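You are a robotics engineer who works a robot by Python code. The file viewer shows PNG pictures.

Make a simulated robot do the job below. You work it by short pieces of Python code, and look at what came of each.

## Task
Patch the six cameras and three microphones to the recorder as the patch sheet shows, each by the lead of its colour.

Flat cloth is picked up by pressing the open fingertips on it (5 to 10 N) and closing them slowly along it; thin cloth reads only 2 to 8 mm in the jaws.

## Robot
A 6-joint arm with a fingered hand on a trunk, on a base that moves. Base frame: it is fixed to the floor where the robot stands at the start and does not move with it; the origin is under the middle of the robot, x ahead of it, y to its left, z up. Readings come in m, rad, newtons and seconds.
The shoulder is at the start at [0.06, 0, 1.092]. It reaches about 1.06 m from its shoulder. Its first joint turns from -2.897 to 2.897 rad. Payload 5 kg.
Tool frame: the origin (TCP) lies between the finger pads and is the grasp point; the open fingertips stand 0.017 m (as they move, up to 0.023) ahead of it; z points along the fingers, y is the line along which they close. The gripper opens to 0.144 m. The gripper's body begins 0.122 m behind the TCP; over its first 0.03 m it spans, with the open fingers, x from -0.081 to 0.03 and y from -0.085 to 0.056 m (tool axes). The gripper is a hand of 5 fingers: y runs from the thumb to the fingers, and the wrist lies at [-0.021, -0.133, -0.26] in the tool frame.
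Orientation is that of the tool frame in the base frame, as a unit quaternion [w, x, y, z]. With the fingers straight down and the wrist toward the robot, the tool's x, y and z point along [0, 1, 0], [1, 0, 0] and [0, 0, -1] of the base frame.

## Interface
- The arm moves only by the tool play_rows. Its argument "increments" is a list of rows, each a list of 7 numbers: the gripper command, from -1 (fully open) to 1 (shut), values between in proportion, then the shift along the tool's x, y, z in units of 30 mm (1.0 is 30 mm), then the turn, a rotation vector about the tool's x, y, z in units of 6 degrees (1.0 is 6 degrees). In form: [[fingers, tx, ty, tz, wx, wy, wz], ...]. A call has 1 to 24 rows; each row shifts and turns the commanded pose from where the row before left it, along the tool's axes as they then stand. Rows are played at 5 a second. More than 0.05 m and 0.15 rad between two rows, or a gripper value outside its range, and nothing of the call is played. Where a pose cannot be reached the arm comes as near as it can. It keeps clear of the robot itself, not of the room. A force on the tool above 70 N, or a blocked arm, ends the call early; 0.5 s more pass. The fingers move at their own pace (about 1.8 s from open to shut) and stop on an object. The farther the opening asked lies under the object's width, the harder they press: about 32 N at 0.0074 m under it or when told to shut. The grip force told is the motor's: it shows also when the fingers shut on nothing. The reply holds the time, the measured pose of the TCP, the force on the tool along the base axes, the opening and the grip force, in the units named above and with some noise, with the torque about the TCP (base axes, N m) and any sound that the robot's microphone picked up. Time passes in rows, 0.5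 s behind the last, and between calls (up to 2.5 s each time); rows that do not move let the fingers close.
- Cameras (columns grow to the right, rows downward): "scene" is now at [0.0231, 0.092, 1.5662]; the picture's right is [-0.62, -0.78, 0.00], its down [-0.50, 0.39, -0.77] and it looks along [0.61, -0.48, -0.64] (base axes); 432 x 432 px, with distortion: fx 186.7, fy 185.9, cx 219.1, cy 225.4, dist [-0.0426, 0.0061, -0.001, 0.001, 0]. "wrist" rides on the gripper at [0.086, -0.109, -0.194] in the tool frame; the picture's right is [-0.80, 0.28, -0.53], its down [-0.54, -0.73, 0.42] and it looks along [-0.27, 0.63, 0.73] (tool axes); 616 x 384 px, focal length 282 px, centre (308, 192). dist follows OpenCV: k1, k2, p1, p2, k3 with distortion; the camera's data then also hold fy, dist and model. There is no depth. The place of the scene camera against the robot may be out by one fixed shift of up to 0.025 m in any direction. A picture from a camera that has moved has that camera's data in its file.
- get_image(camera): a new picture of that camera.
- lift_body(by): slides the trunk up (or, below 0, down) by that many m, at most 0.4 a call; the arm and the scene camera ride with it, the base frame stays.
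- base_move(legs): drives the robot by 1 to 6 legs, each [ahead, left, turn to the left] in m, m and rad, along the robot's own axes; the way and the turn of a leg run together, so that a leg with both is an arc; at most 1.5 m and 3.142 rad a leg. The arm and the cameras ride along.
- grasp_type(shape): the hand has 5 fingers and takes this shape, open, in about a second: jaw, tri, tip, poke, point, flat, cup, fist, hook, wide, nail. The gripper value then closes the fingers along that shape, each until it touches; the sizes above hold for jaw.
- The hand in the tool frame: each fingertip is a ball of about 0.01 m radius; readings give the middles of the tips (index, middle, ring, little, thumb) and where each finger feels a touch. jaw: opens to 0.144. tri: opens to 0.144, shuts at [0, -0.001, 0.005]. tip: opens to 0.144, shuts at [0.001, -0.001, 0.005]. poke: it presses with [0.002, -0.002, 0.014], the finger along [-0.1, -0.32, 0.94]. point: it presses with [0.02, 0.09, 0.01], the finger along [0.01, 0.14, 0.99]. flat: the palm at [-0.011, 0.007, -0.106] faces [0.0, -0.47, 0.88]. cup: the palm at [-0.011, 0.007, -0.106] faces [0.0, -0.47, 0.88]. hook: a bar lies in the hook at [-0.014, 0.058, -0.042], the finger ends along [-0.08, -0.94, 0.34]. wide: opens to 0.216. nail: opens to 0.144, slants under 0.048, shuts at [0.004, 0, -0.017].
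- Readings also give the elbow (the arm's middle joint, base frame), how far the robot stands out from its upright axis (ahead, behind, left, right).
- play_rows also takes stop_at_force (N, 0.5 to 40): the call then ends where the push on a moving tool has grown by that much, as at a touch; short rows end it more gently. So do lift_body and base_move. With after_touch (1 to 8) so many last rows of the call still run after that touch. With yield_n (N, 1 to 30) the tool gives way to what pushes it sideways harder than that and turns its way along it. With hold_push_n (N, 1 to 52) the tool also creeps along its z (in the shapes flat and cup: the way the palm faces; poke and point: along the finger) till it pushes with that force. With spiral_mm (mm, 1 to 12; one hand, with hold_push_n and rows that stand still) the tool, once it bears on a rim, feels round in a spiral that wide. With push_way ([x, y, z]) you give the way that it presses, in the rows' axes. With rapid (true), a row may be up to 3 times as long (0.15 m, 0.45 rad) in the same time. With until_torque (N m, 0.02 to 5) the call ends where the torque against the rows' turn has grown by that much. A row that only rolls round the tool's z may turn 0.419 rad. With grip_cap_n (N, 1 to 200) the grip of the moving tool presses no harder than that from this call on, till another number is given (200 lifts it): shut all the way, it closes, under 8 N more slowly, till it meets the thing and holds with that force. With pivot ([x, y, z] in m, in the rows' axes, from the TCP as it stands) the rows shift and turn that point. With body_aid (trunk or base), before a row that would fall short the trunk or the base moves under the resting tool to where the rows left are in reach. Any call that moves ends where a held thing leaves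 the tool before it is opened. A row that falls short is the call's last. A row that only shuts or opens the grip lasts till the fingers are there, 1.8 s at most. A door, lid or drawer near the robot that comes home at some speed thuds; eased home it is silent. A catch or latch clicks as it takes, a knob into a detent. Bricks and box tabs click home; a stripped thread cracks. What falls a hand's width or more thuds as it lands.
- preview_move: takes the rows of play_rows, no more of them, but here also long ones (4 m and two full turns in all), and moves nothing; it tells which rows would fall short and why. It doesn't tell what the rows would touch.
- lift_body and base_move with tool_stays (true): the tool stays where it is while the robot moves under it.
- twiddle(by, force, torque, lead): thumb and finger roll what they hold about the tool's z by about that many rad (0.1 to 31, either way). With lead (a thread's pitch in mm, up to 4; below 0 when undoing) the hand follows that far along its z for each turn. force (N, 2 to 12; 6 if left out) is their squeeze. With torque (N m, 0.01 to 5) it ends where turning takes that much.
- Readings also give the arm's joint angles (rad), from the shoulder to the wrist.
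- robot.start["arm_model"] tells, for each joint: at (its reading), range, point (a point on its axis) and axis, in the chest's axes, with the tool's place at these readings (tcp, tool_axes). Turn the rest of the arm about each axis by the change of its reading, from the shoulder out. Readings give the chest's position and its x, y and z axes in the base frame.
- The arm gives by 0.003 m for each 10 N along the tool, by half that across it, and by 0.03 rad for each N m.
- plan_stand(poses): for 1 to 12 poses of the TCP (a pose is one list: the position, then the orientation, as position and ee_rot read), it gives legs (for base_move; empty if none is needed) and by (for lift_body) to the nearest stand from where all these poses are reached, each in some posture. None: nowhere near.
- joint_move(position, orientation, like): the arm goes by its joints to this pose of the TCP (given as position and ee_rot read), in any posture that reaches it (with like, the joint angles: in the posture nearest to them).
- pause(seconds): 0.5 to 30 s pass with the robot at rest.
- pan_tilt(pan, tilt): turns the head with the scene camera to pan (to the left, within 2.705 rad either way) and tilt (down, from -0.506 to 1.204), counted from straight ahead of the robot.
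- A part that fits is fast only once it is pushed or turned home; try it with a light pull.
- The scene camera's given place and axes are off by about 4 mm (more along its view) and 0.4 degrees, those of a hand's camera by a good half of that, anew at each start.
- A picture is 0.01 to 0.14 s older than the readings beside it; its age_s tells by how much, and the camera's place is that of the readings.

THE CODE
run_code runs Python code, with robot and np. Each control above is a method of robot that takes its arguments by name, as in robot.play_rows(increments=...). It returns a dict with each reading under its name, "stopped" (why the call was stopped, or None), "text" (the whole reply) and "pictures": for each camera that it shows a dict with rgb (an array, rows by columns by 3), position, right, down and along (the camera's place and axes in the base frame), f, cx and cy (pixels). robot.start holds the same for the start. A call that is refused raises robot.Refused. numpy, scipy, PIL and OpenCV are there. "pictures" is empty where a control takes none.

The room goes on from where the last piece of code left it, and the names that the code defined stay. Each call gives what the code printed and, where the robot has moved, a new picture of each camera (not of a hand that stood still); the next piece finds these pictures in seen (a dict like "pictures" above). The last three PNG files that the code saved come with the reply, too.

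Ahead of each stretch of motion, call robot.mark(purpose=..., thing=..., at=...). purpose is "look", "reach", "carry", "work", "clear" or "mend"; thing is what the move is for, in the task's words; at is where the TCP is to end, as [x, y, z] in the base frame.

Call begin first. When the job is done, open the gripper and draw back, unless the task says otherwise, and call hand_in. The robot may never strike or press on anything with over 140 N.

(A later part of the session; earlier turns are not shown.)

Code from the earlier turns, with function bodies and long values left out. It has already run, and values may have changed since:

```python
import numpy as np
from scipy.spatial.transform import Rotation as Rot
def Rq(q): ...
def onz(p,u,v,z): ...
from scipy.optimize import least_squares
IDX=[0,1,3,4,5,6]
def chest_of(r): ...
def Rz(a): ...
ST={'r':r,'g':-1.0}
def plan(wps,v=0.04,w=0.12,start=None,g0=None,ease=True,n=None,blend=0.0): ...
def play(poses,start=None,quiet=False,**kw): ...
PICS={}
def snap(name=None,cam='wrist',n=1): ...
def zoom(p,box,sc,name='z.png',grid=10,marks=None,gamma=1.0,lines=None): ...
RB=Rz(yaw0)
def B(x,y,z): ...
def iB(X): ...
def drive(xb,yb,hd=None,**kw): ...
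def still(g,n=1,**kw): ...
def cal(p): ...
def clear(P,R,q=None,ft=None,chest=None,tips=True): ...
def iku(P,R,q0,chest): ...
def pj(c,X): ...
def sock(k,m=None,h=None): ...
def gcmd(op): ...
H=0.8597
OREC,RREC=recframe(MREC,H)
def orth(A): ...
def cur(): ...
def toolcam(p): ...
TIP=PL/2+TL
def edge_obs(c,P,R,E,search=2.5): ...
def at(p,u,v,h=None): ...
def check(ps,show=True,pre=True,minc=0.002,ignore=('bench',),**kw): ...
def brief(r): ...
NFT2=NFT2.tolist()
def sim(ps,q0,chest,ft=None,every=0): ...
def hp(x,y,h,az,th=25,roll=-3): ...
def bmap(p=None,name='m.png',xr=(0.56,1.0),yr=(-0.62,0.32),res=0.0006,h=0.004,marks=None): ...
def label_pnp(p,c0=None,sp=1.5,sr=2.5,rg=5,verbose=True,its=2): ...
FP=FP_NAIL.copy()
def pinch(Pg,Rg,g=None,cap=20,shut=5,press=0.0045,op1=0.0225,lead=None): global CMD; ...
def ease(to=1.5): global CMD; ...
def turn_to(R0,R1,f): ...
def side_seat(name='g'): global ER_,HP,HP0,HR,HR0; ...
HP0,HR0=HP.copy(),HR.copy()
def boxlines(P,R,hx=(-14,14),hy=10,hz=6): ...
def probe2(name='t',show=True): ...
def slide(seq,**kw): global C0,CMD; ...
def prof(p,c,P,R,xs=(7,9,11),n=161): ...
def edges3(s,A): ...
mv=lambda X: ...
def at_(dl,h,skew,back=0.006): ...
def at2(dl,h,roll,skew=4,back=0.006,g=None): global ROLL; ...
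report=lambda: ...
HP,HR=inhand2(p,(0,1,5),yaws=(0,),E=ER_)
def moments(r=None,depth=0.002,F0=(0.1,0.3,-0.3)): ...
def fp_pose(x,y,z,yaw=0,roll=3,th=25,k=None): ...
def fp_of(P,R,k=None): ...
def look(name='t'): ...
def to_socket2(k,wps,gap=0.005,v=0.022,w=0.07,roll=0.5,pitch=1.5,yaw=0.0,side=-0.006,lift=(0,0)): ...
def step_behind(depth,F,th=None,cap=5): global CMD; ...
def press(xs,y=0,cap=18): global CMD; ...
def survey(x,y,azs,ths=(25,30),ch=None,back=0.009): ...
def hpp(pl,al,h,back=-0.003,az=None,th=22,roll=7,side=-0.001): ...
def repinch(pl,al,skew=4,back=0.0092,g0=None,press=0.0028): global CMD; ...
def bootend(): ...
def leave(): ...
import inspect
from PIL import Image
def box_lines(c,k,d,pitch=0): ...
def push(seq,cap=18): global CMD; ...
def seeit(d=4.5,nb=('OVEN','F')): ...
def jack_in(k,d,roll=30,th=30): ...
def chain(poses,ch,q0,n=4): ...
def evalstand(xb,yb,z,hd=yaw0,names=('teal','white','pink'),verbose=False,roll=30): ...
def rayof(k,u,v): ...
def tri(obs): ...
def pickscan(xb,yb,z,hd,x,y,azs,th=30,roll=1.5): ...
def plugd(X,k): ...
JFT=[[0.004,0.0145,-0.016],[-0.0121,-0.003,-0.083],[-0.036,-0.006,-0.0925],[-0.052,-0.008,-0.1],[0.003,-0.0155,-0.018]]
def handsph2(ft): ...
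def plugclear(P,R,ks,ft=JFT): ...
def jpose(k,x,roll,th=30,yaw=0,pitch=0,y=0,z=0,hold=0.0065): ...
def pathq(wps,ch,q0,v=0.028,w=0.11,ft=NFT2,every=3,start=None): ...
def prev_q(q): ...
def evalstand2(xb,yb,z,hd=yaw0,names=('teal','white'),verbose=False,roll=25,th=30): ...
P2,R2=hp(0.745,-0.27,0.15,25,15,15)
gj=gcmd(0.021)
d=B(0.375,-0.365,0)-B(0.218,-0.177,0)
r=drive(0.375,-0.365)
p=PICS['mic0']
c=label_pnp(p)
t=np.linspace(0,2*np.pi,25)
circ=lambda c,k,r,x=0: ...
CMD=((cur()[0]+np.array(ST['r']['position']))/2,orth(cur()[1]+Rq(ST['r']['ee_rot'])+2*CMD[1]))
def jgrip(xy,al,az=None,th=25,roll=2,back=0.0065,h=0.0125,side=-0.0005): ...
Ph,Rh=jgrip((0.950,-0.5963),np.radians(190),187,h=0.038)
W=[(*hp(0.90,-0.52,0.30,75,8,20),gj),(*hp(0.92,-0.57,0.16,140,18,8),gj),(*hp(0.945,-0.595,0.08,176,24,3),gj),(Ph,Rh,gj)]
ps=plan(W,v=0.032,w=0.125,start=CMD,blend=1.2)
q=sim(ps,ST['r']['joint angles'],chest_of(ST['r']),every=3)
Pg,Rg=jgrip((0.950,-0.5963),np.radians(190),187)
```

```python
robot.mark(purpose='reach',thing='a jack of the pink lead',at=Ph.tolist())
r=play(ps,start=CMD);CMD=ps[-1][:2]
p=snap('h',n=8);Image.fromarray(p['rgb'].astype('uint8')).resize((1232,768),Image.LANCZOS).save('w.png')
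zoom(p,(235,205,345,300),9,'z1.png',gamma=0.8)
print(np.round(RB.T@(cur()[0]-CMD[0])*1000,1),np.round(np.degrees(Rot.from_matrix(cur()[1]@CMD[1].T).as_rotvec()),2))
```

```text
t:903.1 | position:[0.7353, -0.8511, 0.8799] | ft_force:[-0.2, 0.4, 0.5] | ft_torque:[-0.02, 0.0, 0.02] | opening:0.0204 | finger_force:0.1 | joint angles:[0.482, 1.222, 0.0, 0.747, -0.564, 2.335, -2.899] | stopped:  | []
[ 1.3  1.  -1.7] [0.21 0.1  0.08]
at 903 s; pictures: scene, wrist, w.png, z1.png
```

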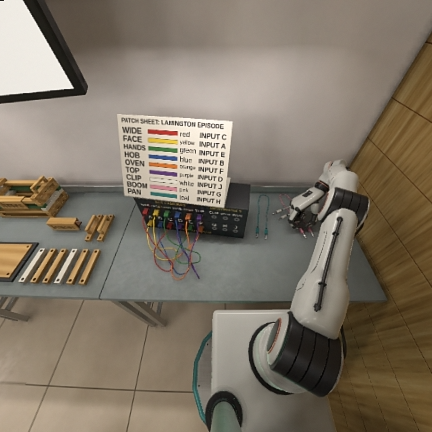

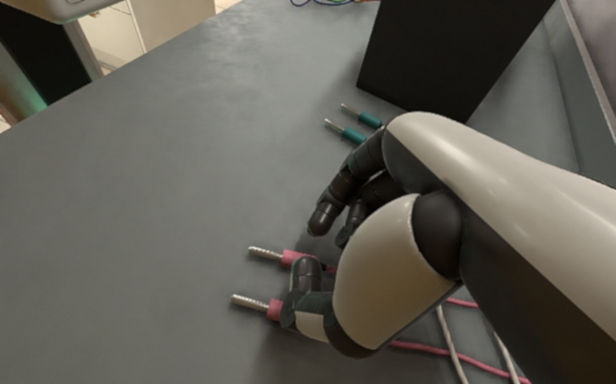

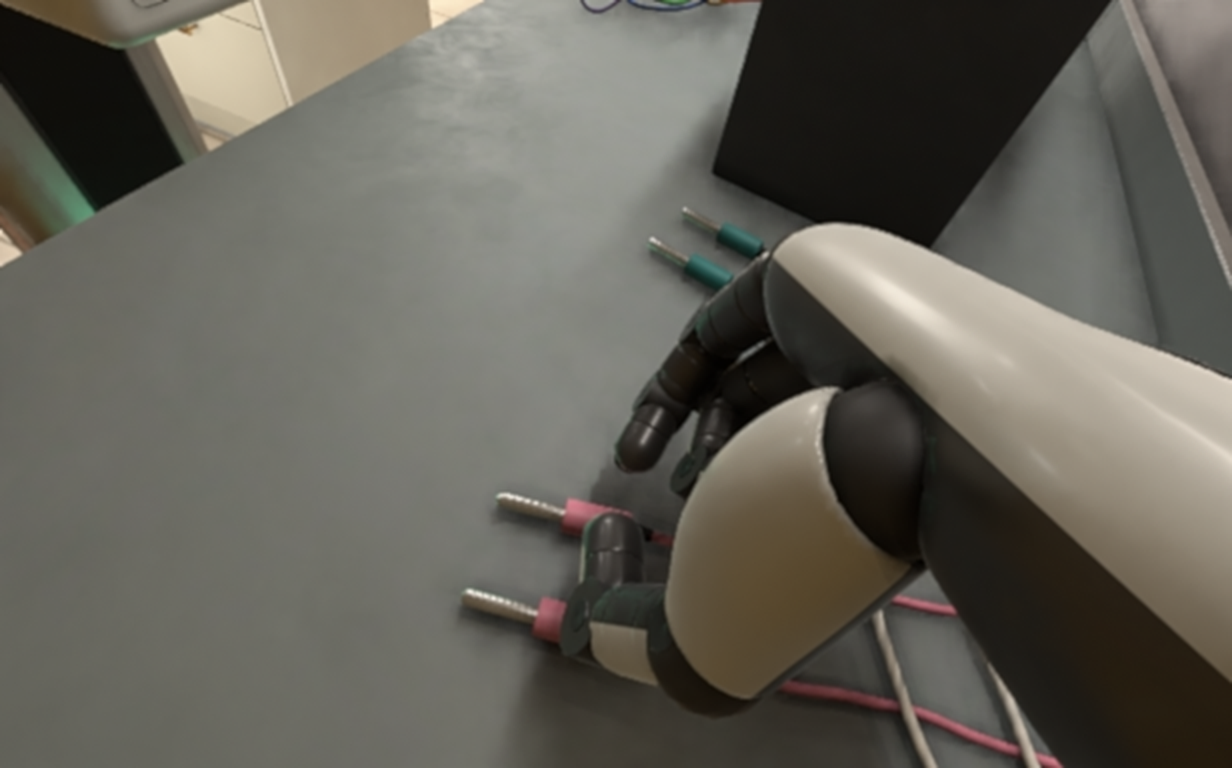

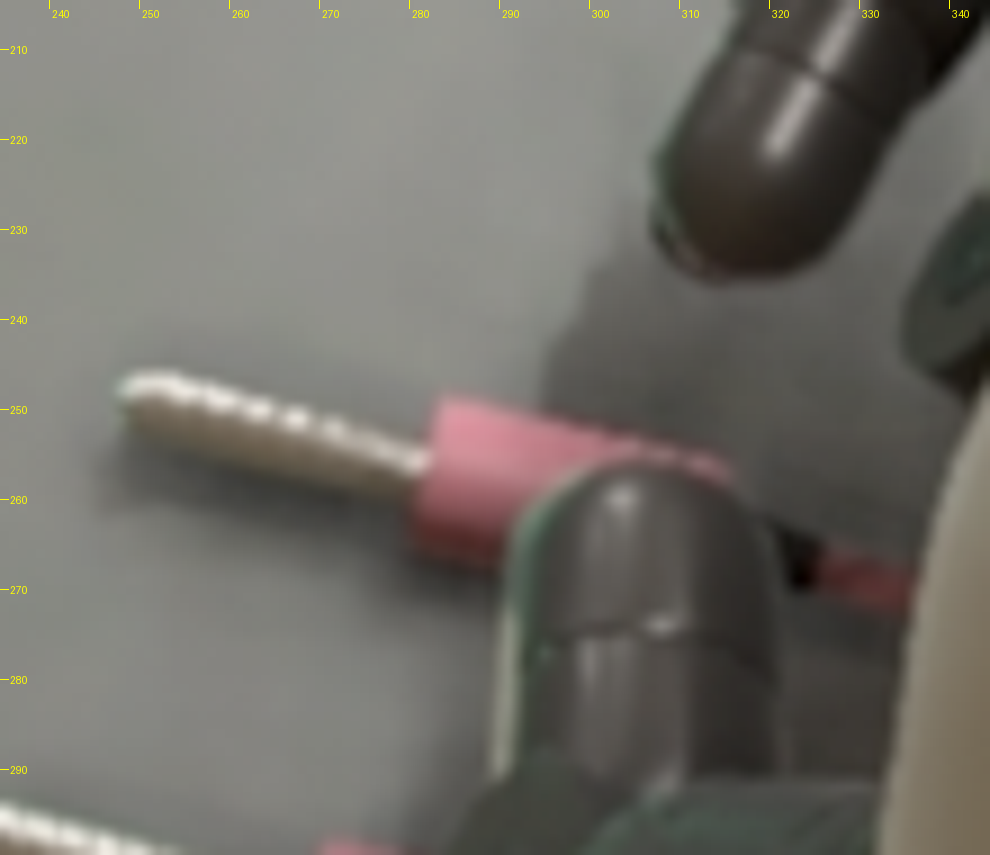

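```python
JD=dict(rb=6.4,rp=3.1,L=28.5,pin=30.0)
def jackE(c,P,R,D=None,held=True,hide=None):
    """silhouette edges of a jack; origin at the middle of its body, x to the tip"""
    D=D or JD;rb,rp,h=D['rb'],D['rp'],D['L']/2;t=h+D['pin']
    v=R.T@(c['position']-P);u=np.array([0,v[1],v[2]]);u/=np.linalg.norm(u);n=np.cross([1,0,0],u)*-1  # n: toward the thumb side (left)
    X=lambda x,a,b=0:np.array([x,0,0])+a*n+b*u
    E=[(X(h-1.5,-rb),X(h-13 if held else -h+2,-rb),9),(X(h-1.5,rb),X(h-9,rb),6),(X(t-4,-rp),X(h+3,-rp),12),(X(t-4,rp),X(h+3,rp),12)]
    arc=lambda x,a:X(x,rb*np.sin(a),rb*np.cos(a))
    E+=[(arc(h,-1.15),arc(h,-0.62),3),(arc(h,0.62),arc(h,1.15),3),(X(t-0.15,-1.0),X(t-0.15,1.0),3)]
    return E
def jfit(c,P0,R0,free=(0,1,5),sizes=(),its=(3,2,1.5),held=True,show='z1.png',flat=False,prior=None,use=None):
    D=dict(JD);names=list(sizes);pr_=np.r_[np.array(prior or (5,5,5,5,5,5))[list(free)],[2]*len(names)];x=np.zeros(len(free)+len(names))
    def pose(x):
        y=np.zeros(6);y[list(free)]=x[:len(free)];Dn=dict(JD)
        for k,v in zip(names,x[len(free):]): Dn[k]+=v
        P=P0+R0@y[:3]*1e-3
        if flat: P=P+R0[:,2]*(Dn['rb']-JD['rb'])*1e-3
        return P,R0@Rot.from_rotvec(y[3:]*0.03).as_matrix(),Dn
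    for s_ in its:
        P,R,D=pose(x);E=jackE(c,P,R,D,held);O=[o for o in edge_obs(c,P,R,E,s_) if use is None or o[0] in use]
        I=np.array([o[0] for o in O]);T=np.array([(o[1]*1e3-E[o[0]][0])@(E[o[0]][1]-E[o[0]][0])/np.sum((E[o[0]][1]-E[o[0]][0])**2) for o in O]);U=np.array([o[2] for o in O]);N=np.array([o[3] for o in O]);Wt=np.array([o[4] for o in O])
        def res(x):
            P,R,D=pose(x);E=jackE(c,P,R,D,held);A=np.array([e[0] for e in E])[I];B_=np.array([e[1] for e in E])[I];X=(A+(B_-A)*T[:,None])*1e-3
            return ((pj(c,P+X@R.T)-U)*N).sum(1)
        x=least_squares(lambda x:np.r_[res(x)*np.sqrt(Wt)/0.35,x/pr_],x,loss='cauchy').x
    P,R,D=pose(x);r_=res(x);info={int(i):round(float(np.median(r_[I==i])),2) for i in np.unique(I)}
    if show:
        uv=pj(c,P+R[:,0]*0.012)[0].astype(int);E=jackE(c,P,R,D,held)
        zoom(c,(uv[0]-55,uv[1]-35,uv[0]+55,uv[1]+35),9,show,lines=[pj(c,P+np.array([e[0],e[1]])*1e-3@R.T) for e in E],marks=U,gamma=0.7)
    return P,R,D,info
p=PICS['h'];c=cal(p)
a=at(p,248,249,0.007);b=at(p,281,257.5,0.007);print(a,b,np.linalg.norm(a-b))
al=np.arctan2(*(a-b)[1::-1]);u=np.array([np.cos(al),np.sin(al),0])
JD['rb']=7.3
P,R,D,info=jfit(c,B(*(b-u*0.0143)),RB@Rz(al),sizes=('rb','rp','pin'),held=False,flat=True)
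print(np.round(iB(P)-[0,0,H],4),np.degrees(Rot.from_matrix(RB.T@R).as_rotvec()),D,info)
```

```text
[ 0.90804031 -0.60880856  0.8667    ] [ 0.93628449 -0.60280301  0.8667    ] 0.02887559723911955
[ 0.9511 -0.6011  0.0083] [  -0.           -0.         -170.81619756] {'rb': np.float64(8.594941378897715), 'rp': np.float64(2.6763740467107717), 'L': 28.5, 'pin': np.float64(29.535412140396858)} {0: -0.35, 1: -0.16, 2: 0.03, 3: 0.13, 4: -0.2, 5: 0.37, 6: 0.08}
at 903 s; pictures: z1.png
```

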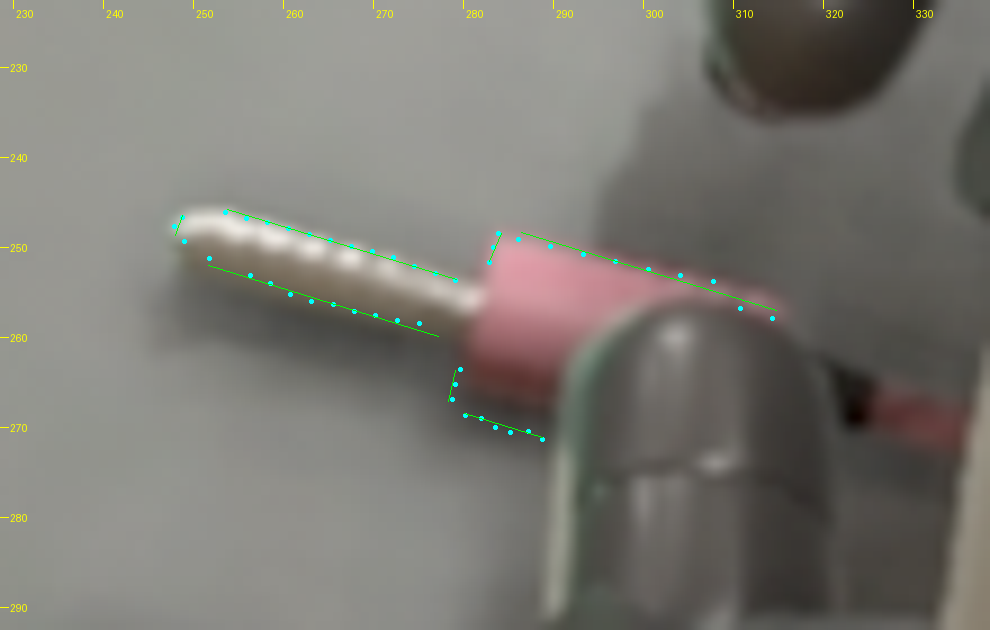

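```python
def chromacam(c):
    a=c['rgb'].astype(np.float32)+12;d=dict(c);d['rgb']=a/a.sum(2,keepdims=True)*500;return d
def jobs(c,P,R,E,s_,chrom=True):
    O=edge_obs(c,P,R,E,s_)
    if not chrom: return O
    O2=edge_obs(chromacam(c),P,R,E,s_)
    return [o for o in O if o[0] not in (0,1,4,5)]+[o for o in O2 if o[0] in (0,1,4,5)]
src=inspect.getsource(jfit).replace("edge_obs(c,P,R,E,s_)","jobs(c,P,R,E,s_,CHROM)");CHROM=True
exec(src)
P,R,D,info=jfit(c,B(*(b-u*0.0143)),RB@Rz(al),sizes=('rb','rp','pin'),held=False,flat=True)
print(np.round(iB(P)-[0,0,H],4),np.degrees(Rot.from_matrix(RB.T@R).as_rotvec()),D,info)
pt=cal(PICS['teal0']);JD['rb']=6.4
P2_,R2_,D2,info=jfit(pt,B(0.9427,-0.4224,H+0.0064),RB@Rz(np.radians(168)),sizes=('rb','rp','pin'),held=False,flat=True,show='z2.png');print(np.round(iB(P2_)-[0,0,H],4),np.degrees(Rot.from_matrix(RB.T@R2_).as_rotvec()),D2,info)
```

```text
[ 0.9502 -0.5986  0.0073] [  -0.           -0.         -166.49960212] {'rb': np.float64(7.596420454965305), 'rp': np.float64(2.8161189898388947), 'L': 28.5, 'pin': np.float64(28.477184227682777)} {0: 0.05, 1: 0.02, 2: -0.08, 3: -0.04, 4: -0.17, 5: 0.2, 6: -0.0}
[ 0.9417 -0.422   0.0065] [  0.           0.         169.27486132] {'rb': np.float64(6.492053843985317), 'rp': np.float64(1.5403948503775913), 'L': 28.5, 'pin': np.float64(28.593183424010235)} {0: 0.03, 1: 0.01, 2: -0.01, 3: -0.05, 4: -0.03, 5: 0.02, 6: -0.04}
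at 903 s; pictures: z1.png, z2.png
```

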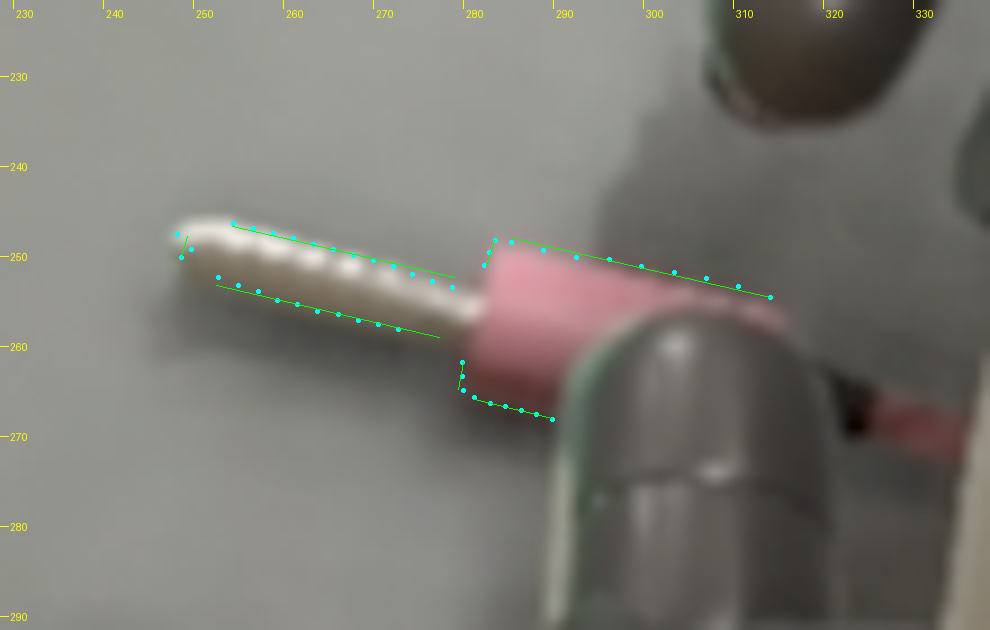

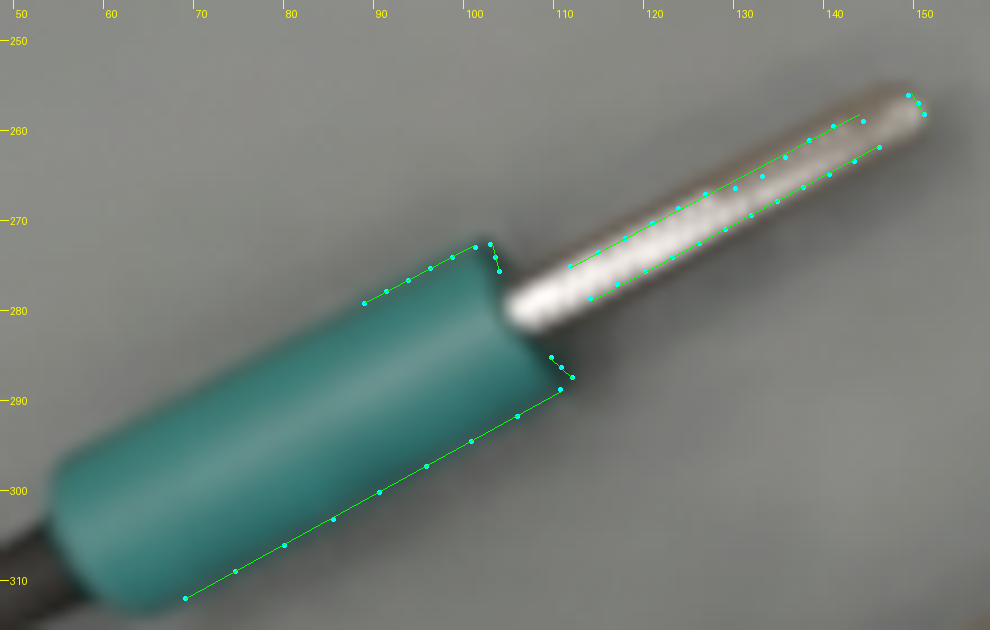

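```python
def meas(n=8):
    S=[cur() for _ in range(n)]+[(np.array(ST['r']['position']),Rq(ST['r']['ee_rot']))]
    return np.mean([s[0] for s in S],0),orth(sum(s[1] for s in S))
Pm,Rm=meas();print(np.round(RB.T@(Pm-CMD[0])*1000,1))
CMD=(Pm,Rm)
JD.update(rb=7.0,rp=2.9,pin=29.0)
Pg,Rg=jgrip((0.9502,-0.599),np.radians(192),189,th=25,roll=5.5,h=0.0136)
print(np.round(iku(Pg,Rg,ST['r']['joint angles'],chest_of(ST['r']))[0],2))
robot.mark(purpose='reach',thing='a jack of the pink lead',at=Pg.tolist())
ok=pinch(Pg,Rg,g=gcmd(0.022),press=0.0016,op1=0.021,shut=4)
if ok: ease()
p=snap('g',n=8);zoom(p,(235,205,345,290),9,'z1.png',gamma=0.8);print(np.round(iB(cur()[0]+cur()[1]@FP)-[0,0,H],4))
```

```text
[ 1.4  0.8 -1.6]
[ 0.46  1.21  0.    0.81 -0.52  2.19 -2.82]
down: F [-0.7, 1.1, 8.1] z 0.8593 [None, None, None, None, [-0.0031, -0.0385, -0.0121]]
t:907.4 | position:[0.7343, -0.8553, 0.859] | ft_force:[-0.6, 0.5, 3.8] | mean force:[-0.02, 0.33, 4.86] | ft_torque:[-0.17, -0.04, 0.0] | opening:0.0049 | finger_force:20.4 | joint angles:[0.461, 1.213, 0.0, 0.799, -0.532, 2.192, -2.822] | stopped:  | ['touch: [[0.0032, 0.006, -0.0083], -, -, -, [0.0029, -0.0122, -0.0091]]']
tool [0.0046, 0.0124, -0.0146] [0.0038, -0.0152, -0.0184]
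eased to [-0.17, 0.54, 0.25] 0.0048 9.3 [[0.0006, 0.0048, -0.0093], None, None, None, [0.0021, -0.0069, -0.0092]]
[ 0.9559 -0.5968  0.0167]
at 908 s; pictures: scene, wrist, z1.png
```

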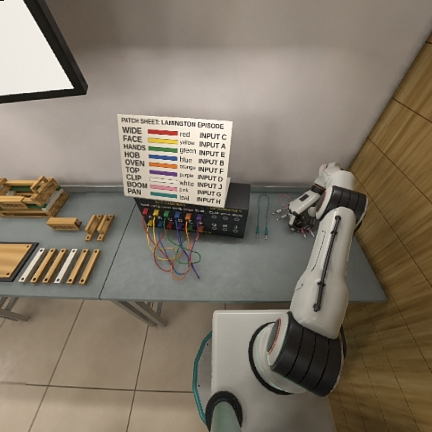

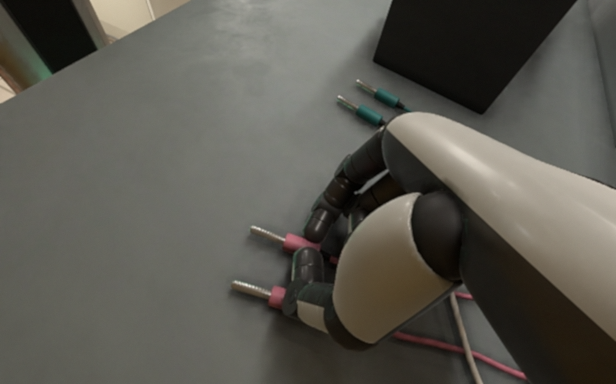

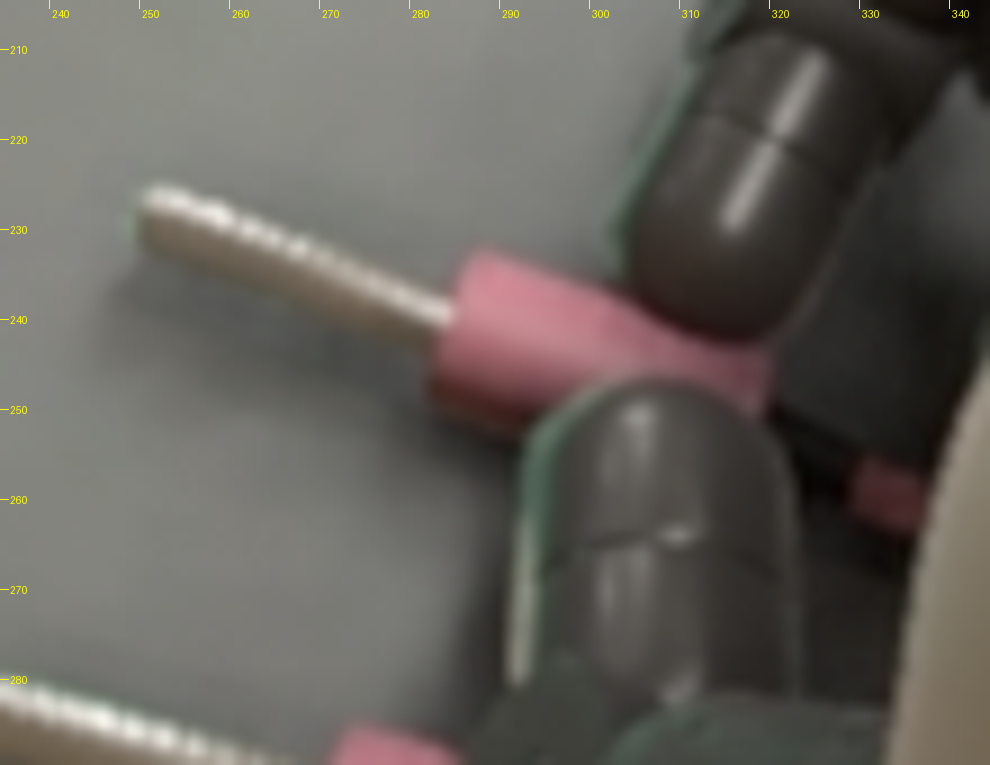

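```python
ph=PICS['h'];a=at(ph,247.8,249.3,0.007);b=at(ph,325.5,268,0.007);LJ=np.linalg.norm(a-b);print('tip to boot end',LJ, 'front',np.linalg.norm(a-at(ph,281.3,256.8,0.007)))
def rayc(c,u,v):
    d=c['along']+c['right']*(u-c['cx'])/c['f']+c['down']*(v-c['cy'])/c['f'];return d/np.linalg.norm(d)
c=cal(PICS['g'])
for hb in (0.006,0.007,0.008):
    Bt=onz(c,329.5,258.5,H+hb);d=rayc(c,249.5,228);o=c['position']-Bt;bq=o@d;s=-bq+np.array([-1,1])*np.sqrt(max(bq*bq-o@o+LJ**2,0))
    for s_ in s:
        T=c['position']+d*s_;v=RB.T@(T-Bt);print(hb,'tip h',round(T[2]-H,4),'pitch up',round(np.degrees(np.arcsin(v[2]/LJ)),1),'heading',round(np.degrees(np.arctan2(v[1],v[0])),1))
print(ST['r']['fingertips'])
Image.fromarray(PICS['g']['rgb'].astype('uint8')).crop((200,190,400,340)).resize((1200,900),Image.LANCZOS).save('w.png')
```

```text
tip to boot end 0.06752351183086108 front 0.029040058652068598
0.006 tip h 0.0268 pitch up 18.0 heading -165.2
0.006 tip h 0.0143 pitch up 7.0 heading -169.9
0.007 tip h 0.0301 pitch up 20.0 heading -164.3
0.007 tip h 0.0129 pitch up 5.0 heading -170.7
0.008 tip h 0.0328 pitch up 21.5 heading -163.5
0.008 tip h 0.012 pitch up 3.4 heading -171.4
[[0.0046, 0.0124, -0.0146], [-0.0117, -0.0034, -0.0837], [-0.0342, -0.006, -0.093], [-0.0522, -0.0083, -0.1], [0.0038, -0.0152, -0.0184]]
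at 908 s; pictures: w.png
```

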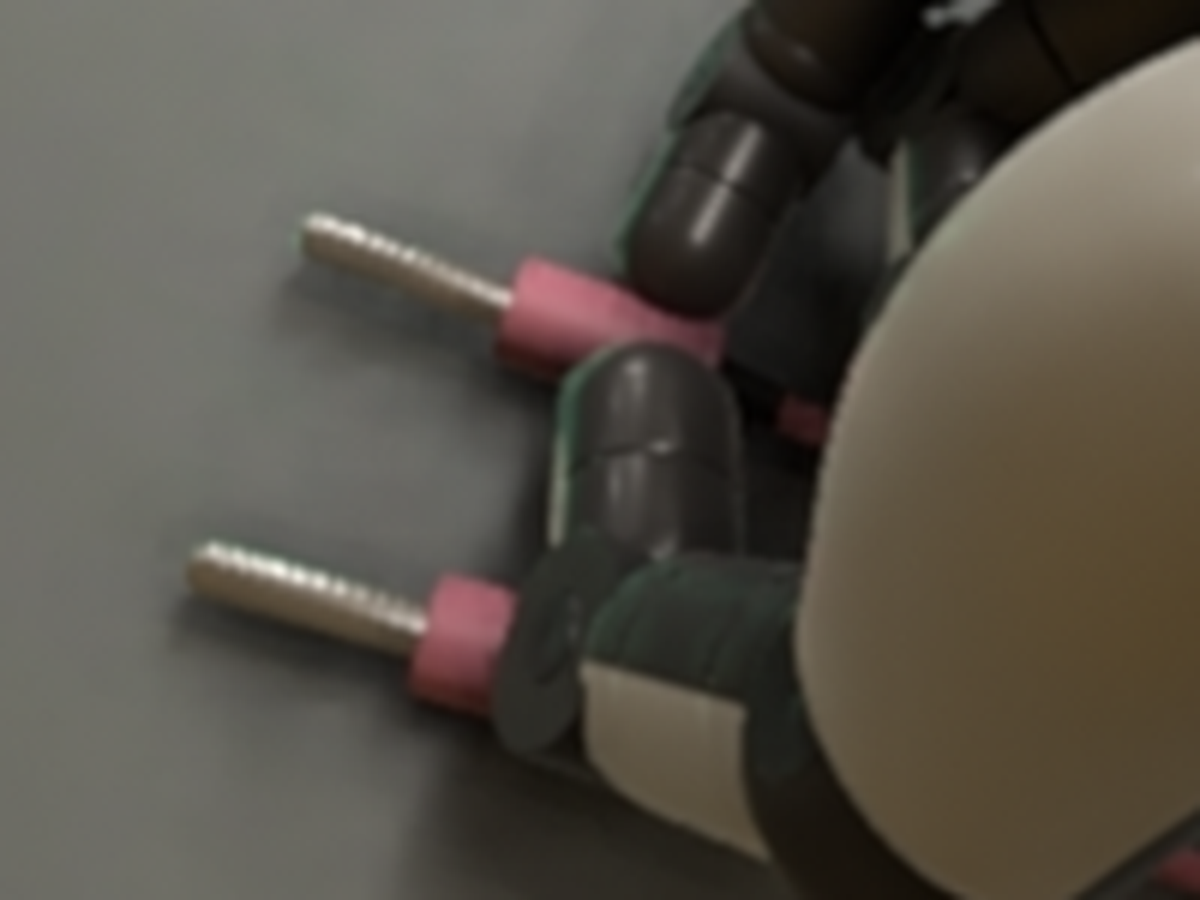

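```python
f0=iB(CMD[0]+CMD[1]@FP)-[0,0,H];print(f0)
h0=f0[2]
W=[(*hp(0.935,-0.598,h0+0.003,186,25,5.5),1),(*hp(0.895,-0.595,h0+0.004,173,25,4),1),(*hp(0.862,-0.583,h0+0.001,160,26,2),1)]
ps=[(CMD[0]+[0,0,0.002],CMD[1],1)]+plan(W,v=0.014,w=0.07,start=(CMD[0]+[0,0,0.002],CMD[1]),g0=1,blend=1.0)
if check(ps,ft=JFT):
    robot.mark(purpose='mend',thing='pink jack: draw it clear of its twin to grip it lower',at=ps[-1][0].tolist())
    r=play(ps,start=CMD);CMD=ps[-1][:2] if not r['stopped'] else meas()
    p=snap('g',n=8);zoom(p,(235,205,345,290),9,'z1.png',gamma=0.8);print(np.round(iB(cur()[0]+cur()[1]@FP)-[0,0,H],4))
```

```text
[ 0.956454  -0.5971595  0.0132768]
11 rows; ikerr 0.0 max dq 0.08 end q [ 0.65  0.9   1.43 -0.05  1.71 -2.45] {'bench': (0.003, 0)}
t:910.9 | position:[0.6471, -0.8104, 0.858] | ft_force:[0.7, 0.7, 0.8] | ft_torque:[-0.02, 0.01, -0.01] | opening:0.0045 | finger_force:9.4 | joint angles:[0.656, 0.901, 0.0, 1.422, -0.061, 1.723, -2.452] | stopped:  | ['touch: [[-0.0001, 0.0056, -0.0088], -, -, -, [0.0012, -0.0071, -0.0089]]']
[ 0.8621 -0.5832  0.0172]
at 911 s; pictures: scene, wrist, z1.png
```

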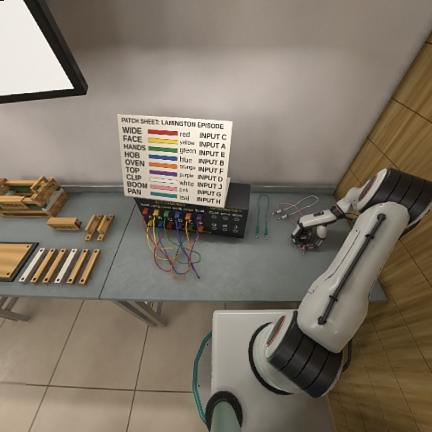

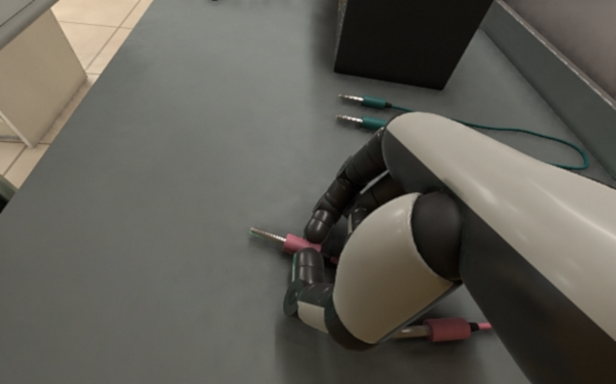

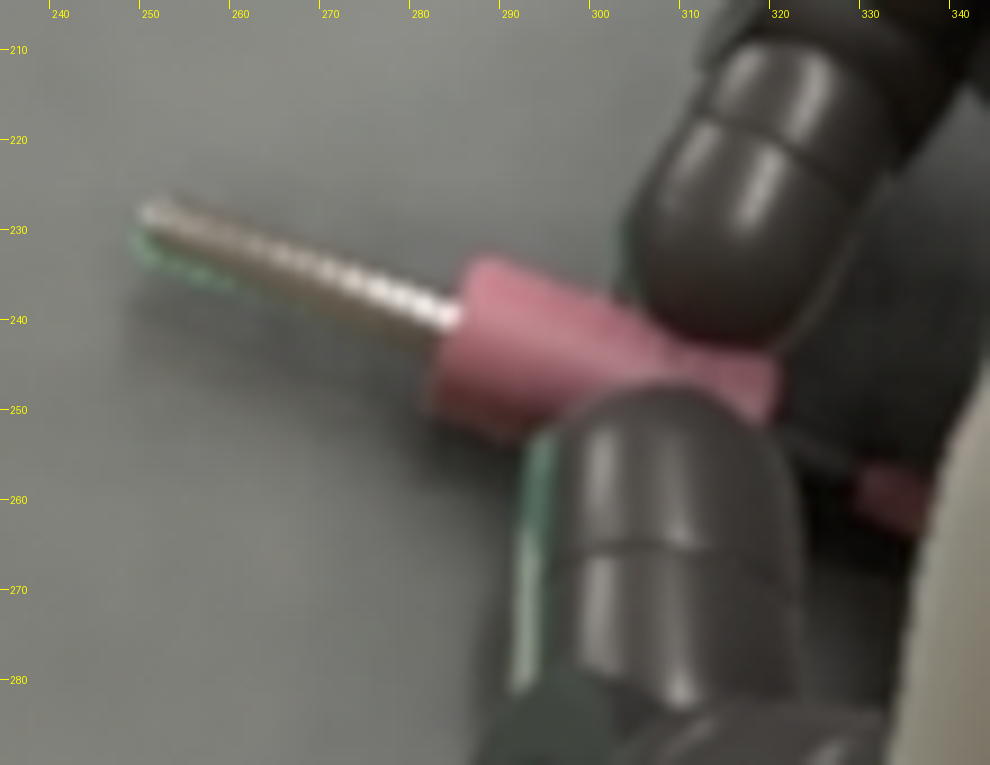

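```python
Pm,Rm=meas();print(np.round(RB.T@(Pm-CMD[0])*1000,1),ST['r']['elbow'],np.round(iB(ST['r']['elbow']),3),ST['r']['chest position']);CMD=(Pm,Rm)
g2=gcmd(0.021)
ps=[(*hp(0.862,-0.583,0.0162,160.5,27,1.8),gcmd(0.012)),(*hp(0.862,-0.583,0.0158,161,29,1.5),g2),(*hp(0.862,-0.583,0.0155,161,30,1.5),g2)]
r=play(ps,start=CMD);CMD=ps[-1][:2]
p=snap('h',n=8);c=cal(p);print(np.round(iB(cur()[0]+cur()[1]@FP)-[0,0,H],4))
zoom(p,(235,205,345,290),9,'z1.png',gamma=0.8)
```

```text
[ 0.1 -0.3  2.6] [0.4884, -0.7236, 1.3384] [ 0.68  -0.547  1.338] [0.2543, -0.463, 1.1512]
t:912.0 | position:[0.6462, -0.8077, 0.8567] | ft_force:[0.6, -1.1, -1.0] | ft_torque:[0.0, 0.06, 0.01] | opening:0.0175 | finger_force:0.0 | joint angles:[0.648, 0.96, 0.0, 1.344, -0.127, 1.829, -2.463] | stopped:  | []
[ 0.8615 -0.5816  0.014 ]
at 912 s; pictures: scene, wrist, z1.png
```

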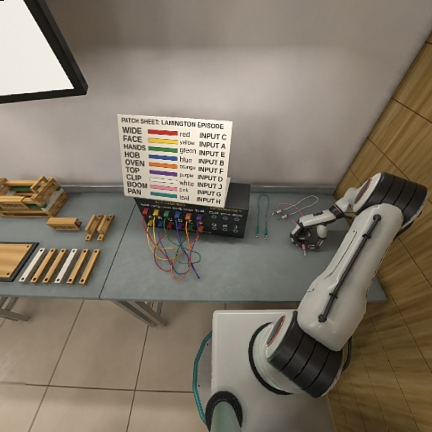

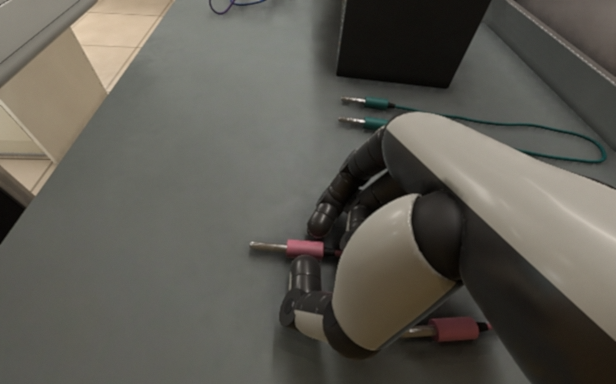

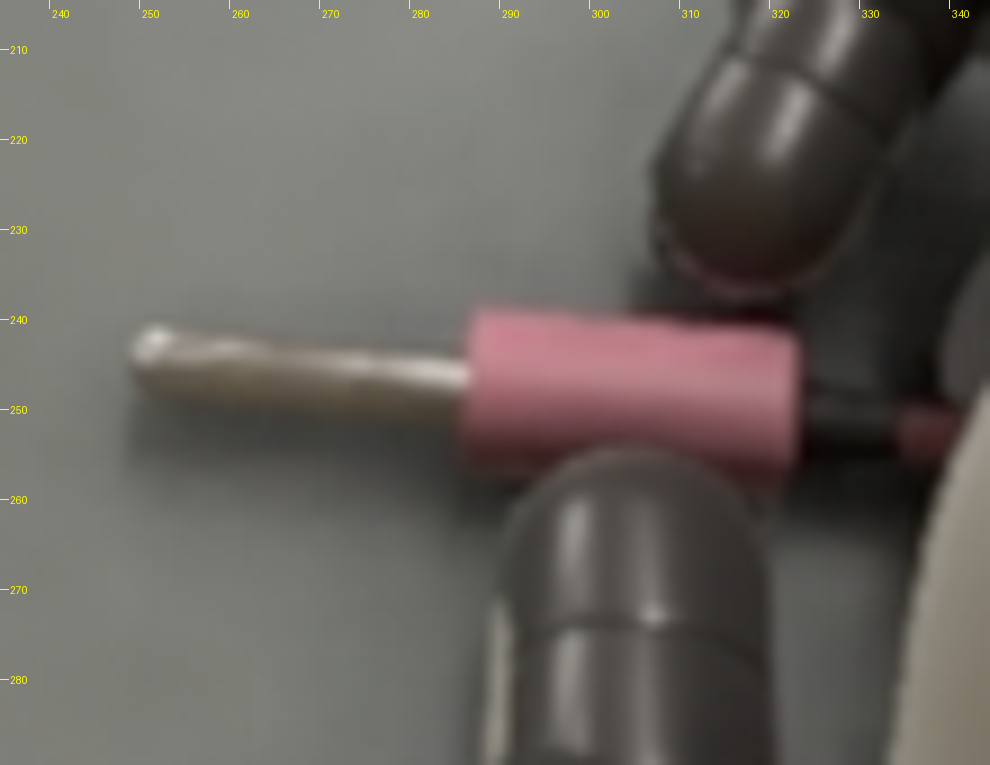

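```python
def jflat(p,tipuv,frontuv,show='z1.png',held=False,sizes=()):
    c=cal(p);hh=JD['rb']*1e-3;a=at(p,*tipuv,hh);b=at(p,*frontuv,hh);al=np.arctan2(*(a-b)[1::-1]);u=np.array([np.cos(al),np.sin(al),0])
    print('by clicks',np.round(b-u*JD['L']/2e3,4),round(np.degrees(al),1),'pin',round(np.linalg.norm(a-b)*1000,1))
    P,R,D,info=jfit(c,B(*(b-u*JD['L']/2e3)),RB@Rz(al),sizes=sizes,held=held,flat=True,show=show,its=(2,1.5,1.5))
    a2=Rot.from_matrix(RB.T@R).as_rotvec()[2];print('fit',np.round(iB(P),4),round(np.degrees(a2),1),{k:round(v,1) for k,v in D.items()},info);return iB(P),a2
pl,al=jflat(p,(249,244.3),(286,247.3),sizes=('rb','pin'))
print(np.linalg.norm(at(p,286,247.3,0.007)-at(p,322.7,249,0.007)),np.linalg.norm(at(p,334,251.5,0.007)-at(p,322.7,249,0.007)))
```

```text
by clicks [ 0.8547 -0.5818  0.8667] 174.3 pin 29.1
fit [ 0.8549 -0.5812  0.8668] 176.4 {'rb': np.float64(7.1), 'rp': 2.9, 'L': 28.5, 'pin': np.float64(29.1)} {0: -0.05, 1: -0.1, 2: -0.79, 3: 0.92, 4: 0.05, 5: 0.01, 6: 0.01}
0.028958066154705184 0.009065827426215974
at 912 s; pictures: z1.png
```

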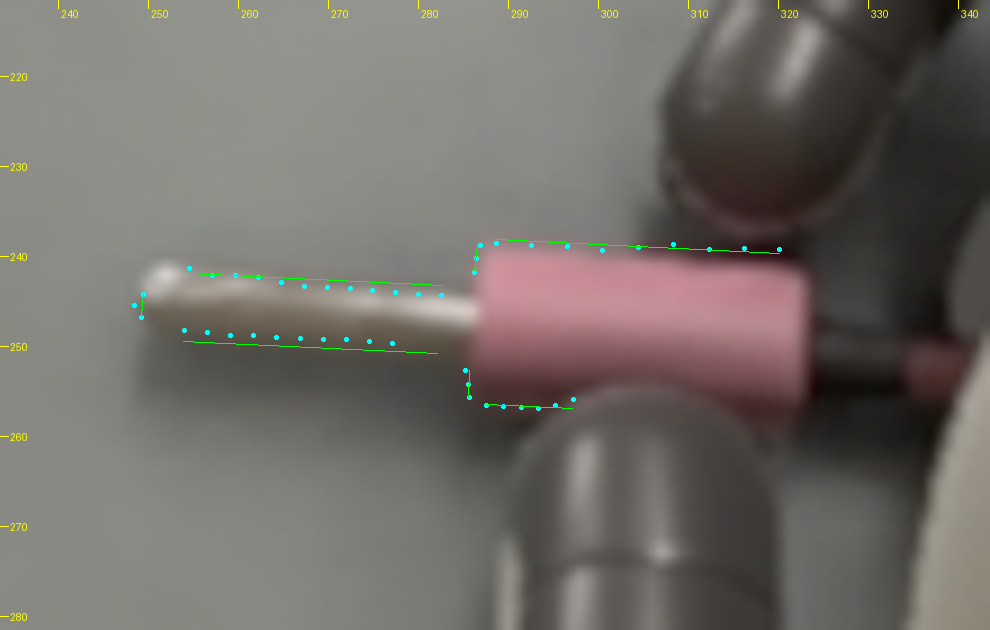

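```python
JD.update(rb=6.5,rp=2.6,L=29.0,pin=29.0)
def jrepinch(xy,al,skew=1.5,back=0.0065,th=30,roll=1.5,press=0.0025,h=0.0125,g0=None,cap=20):
    global CMD
    CMD=meas();Pg,Rg=jgrip(xy,al,np.degrees(al)+skew,th=th,roll=roll,back=back,h=h);g0=ST['g'] if g0 is None else g0;g1=gcmd(0.0185)
    Fp=CMD[0]+CMD[1]@FP;Fg=Pg+Rg@FP;ang=np.linalg.norm(Rot.from_matrix(CMD[1].T@Rg).as_rotvec());n=int(max(1,np.ceil(ang/0.09),np.ceil(np.linalg.norm(Fg-Fp)/0.008)))
    ps=[]
    for f in np.linspace(0,1,n+1)[1:]:
        Rm=turn_to(CMD[1],Rg,f);fz=Fg+[0,0,0.0015];fxy=min(1,f*1.3);X=Fp+(fz-Fp)*np.array([fxy,fxy,f]);ps.append((X-Rm@FP,Rm,g0))
    ps+=[(Pg-[0,0,0.0008],Rg,(g0+g1)/2),(Pg-[0,0,press],Rg,g1),(Pg-[0,0,press],Rg,g1)]
    q,e=iku(Pg,Rg,ST['r']['joint angles'],chest_of(ST['r']));print(np.round(RB.T@(Fg-Fp)*1000,1),np.round(q[IDX],2),{k:round(v,3) for k,v in clear(Pg,Rg,q,ft=NFT2).items() if v<0.04})
    r=play(ps,start=CMD,stop_at_force=10,grip_cap_n=cap,quiet=True);CMD=ps[-1][:2]
    print(r['stopped'],r['ft_force'],r.get('touch'),np.round(iB(cur()[0]+cur()[1]@FP)-[0,0,H],4))
    if r['stopped']: CMD=meas();return False
    r=still(1.0,4);print(r['fingertips'][0],r['fingertips'][4]);ease()
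    p=snap('g',n=8);zoom(p,(235,205,345,290),9,'z1.png',gamma=0.8);print(np.round(iB(cur()[0]+cur()[1]@FP)-[0,0,H],4));return True
robot.mark(purpose='reach',thing='a jack of the pink lead',at=jgrip((0.8548,-0.5817),np.radians(174.5),th=30)[0].tolist())
jrepinch((0.8548,-0.5817),np.radians(174.5))
```

```text
[-0.2 -0.1 -1.4] [ 0.57  1.    1.27 -0.3   1.94 -2.63] {'bench': 0.002}
None [0.2, 0.8, 1.4] [[0.002, 0.0098, -0.0149], None, None, None, [0.002, -0.0052, -0.0169]] [ 0.8614 -0.5822  0.0115]
t:915.4 | position:[0.6457, -0.8086, 0.8533] | ft_force:[0.2, 0.5, 3.1] | mean force:[0.18, 0.23, 2.4] | ft_torque:[-0.01, -0.05, 0.02] | opening:0.0096 | finger_force:20.1 | joint angles:[0.574, 1.007, 0.0, 1.262, -0.309, 1.948, -2.635] | stopped:  | ['touch: [[0.0028, 0.0068, -0.0142], -, -, -, [0.0056, -0.0058, -0.0145]]']
[0.0055, 0.0136, -0.0171] [0.0038, -0.0137, -0.019]
[ 0.8614 -0.5837  0.0098]
at 915 s; pictures: scene, wrist, z1.png
```

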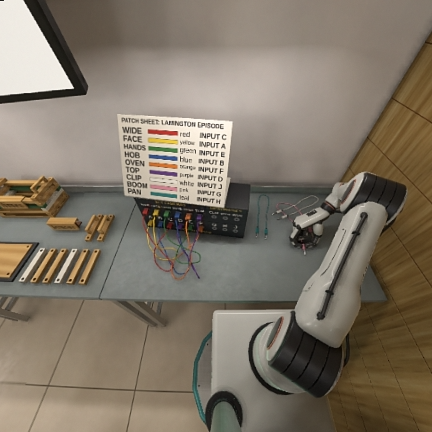

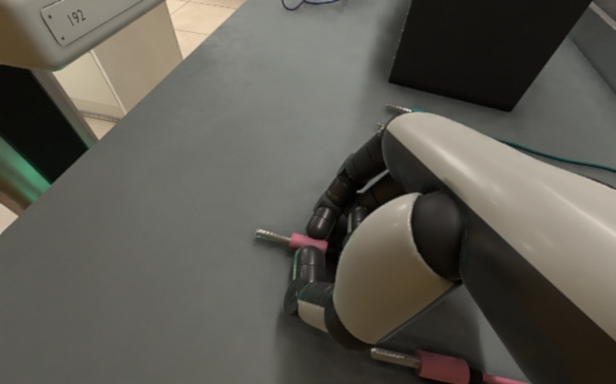

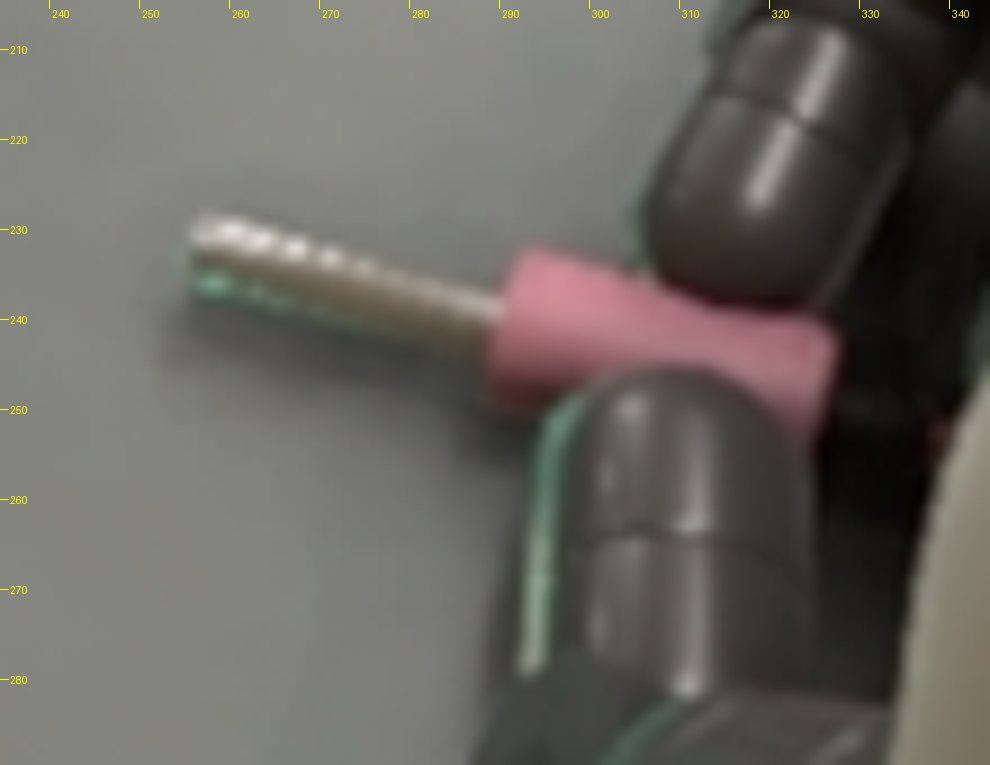

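```python
def jframe(Rw):
    up=Rw.T@[0,0,1];x=np.array([1.,0,0]);x-=up*(x@up);x/=np.linalg.norm(x);return np.stack([x,np.cross(up,x),up],1)
def onplane(c,uv,P0,n):
    d=rayc(c,*uv);return c['position']+d*((P0-c['position'])@n)/(d@n)
def jseat(tipuv,frontuv,hold=0.0048,name='g'):
    """the jack flat on the bench between the shut fingers, in the tool frame"""
    global HP,HR,HP0,HR0,TIP,JREF
    p=PICS[name];c=toolcam(p);Rw=orth(meas()[1]+CMD[1]);Rp=jframe(Rw);O=FP-Rp[:,2]*hold
    a=onplane(c,tipuv,O,Rp[:,2]);b=onplane(c,frontuv,O,Rp[:,2]);x=(a-b)/np.linalg.norm(a-b);R=np.stack([x,np.cross(Rp[:,2],x),Rp[:,2]],1);P=b-x*JD['L']/2e3
    print('clicks',np.round(Rp.T@(P-FP)*1000,1),round(np.degrees(Rot.from_matrix(Rp.T@R).as_rotvec()[2]),1),'pin',round(np.linalg.norm(a-b)*1000,1))
    P2,R2,D,info=jfit(c,P,R,its=(1.5,1.5),show='z1.png')
    print('fit   ',np.round(Rp.T@(P2-FP)*1000,1),round(np.degrees(Rot.from_matrix(Rp.T@R2).as_rotvec()[2]),1),info)
    HP,HR=(P+P2)/2,orth(R+R2);HP0,HR0=HP.copy(),HR.copy();TIP=(JD['L']/2+JD['pin'])*1e-3;JREF=dict(p=p,ft=np.array(ST['r']['fingertips']))
jseat((255.6,232.3),(289.3,240.6))
```

```text
clicks [ 4.9 -0.2 -4.8] 3.8 pin 28.1
fit    [ 4.1 -1.8 -4.8] 7.9 {0: 0.16, 1: -0.43, 2: -0.32, 3: 0.16, 4: 0.02, 5: -0.5, 6: 0.4}
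at 915 s; pictures: z1.png
```

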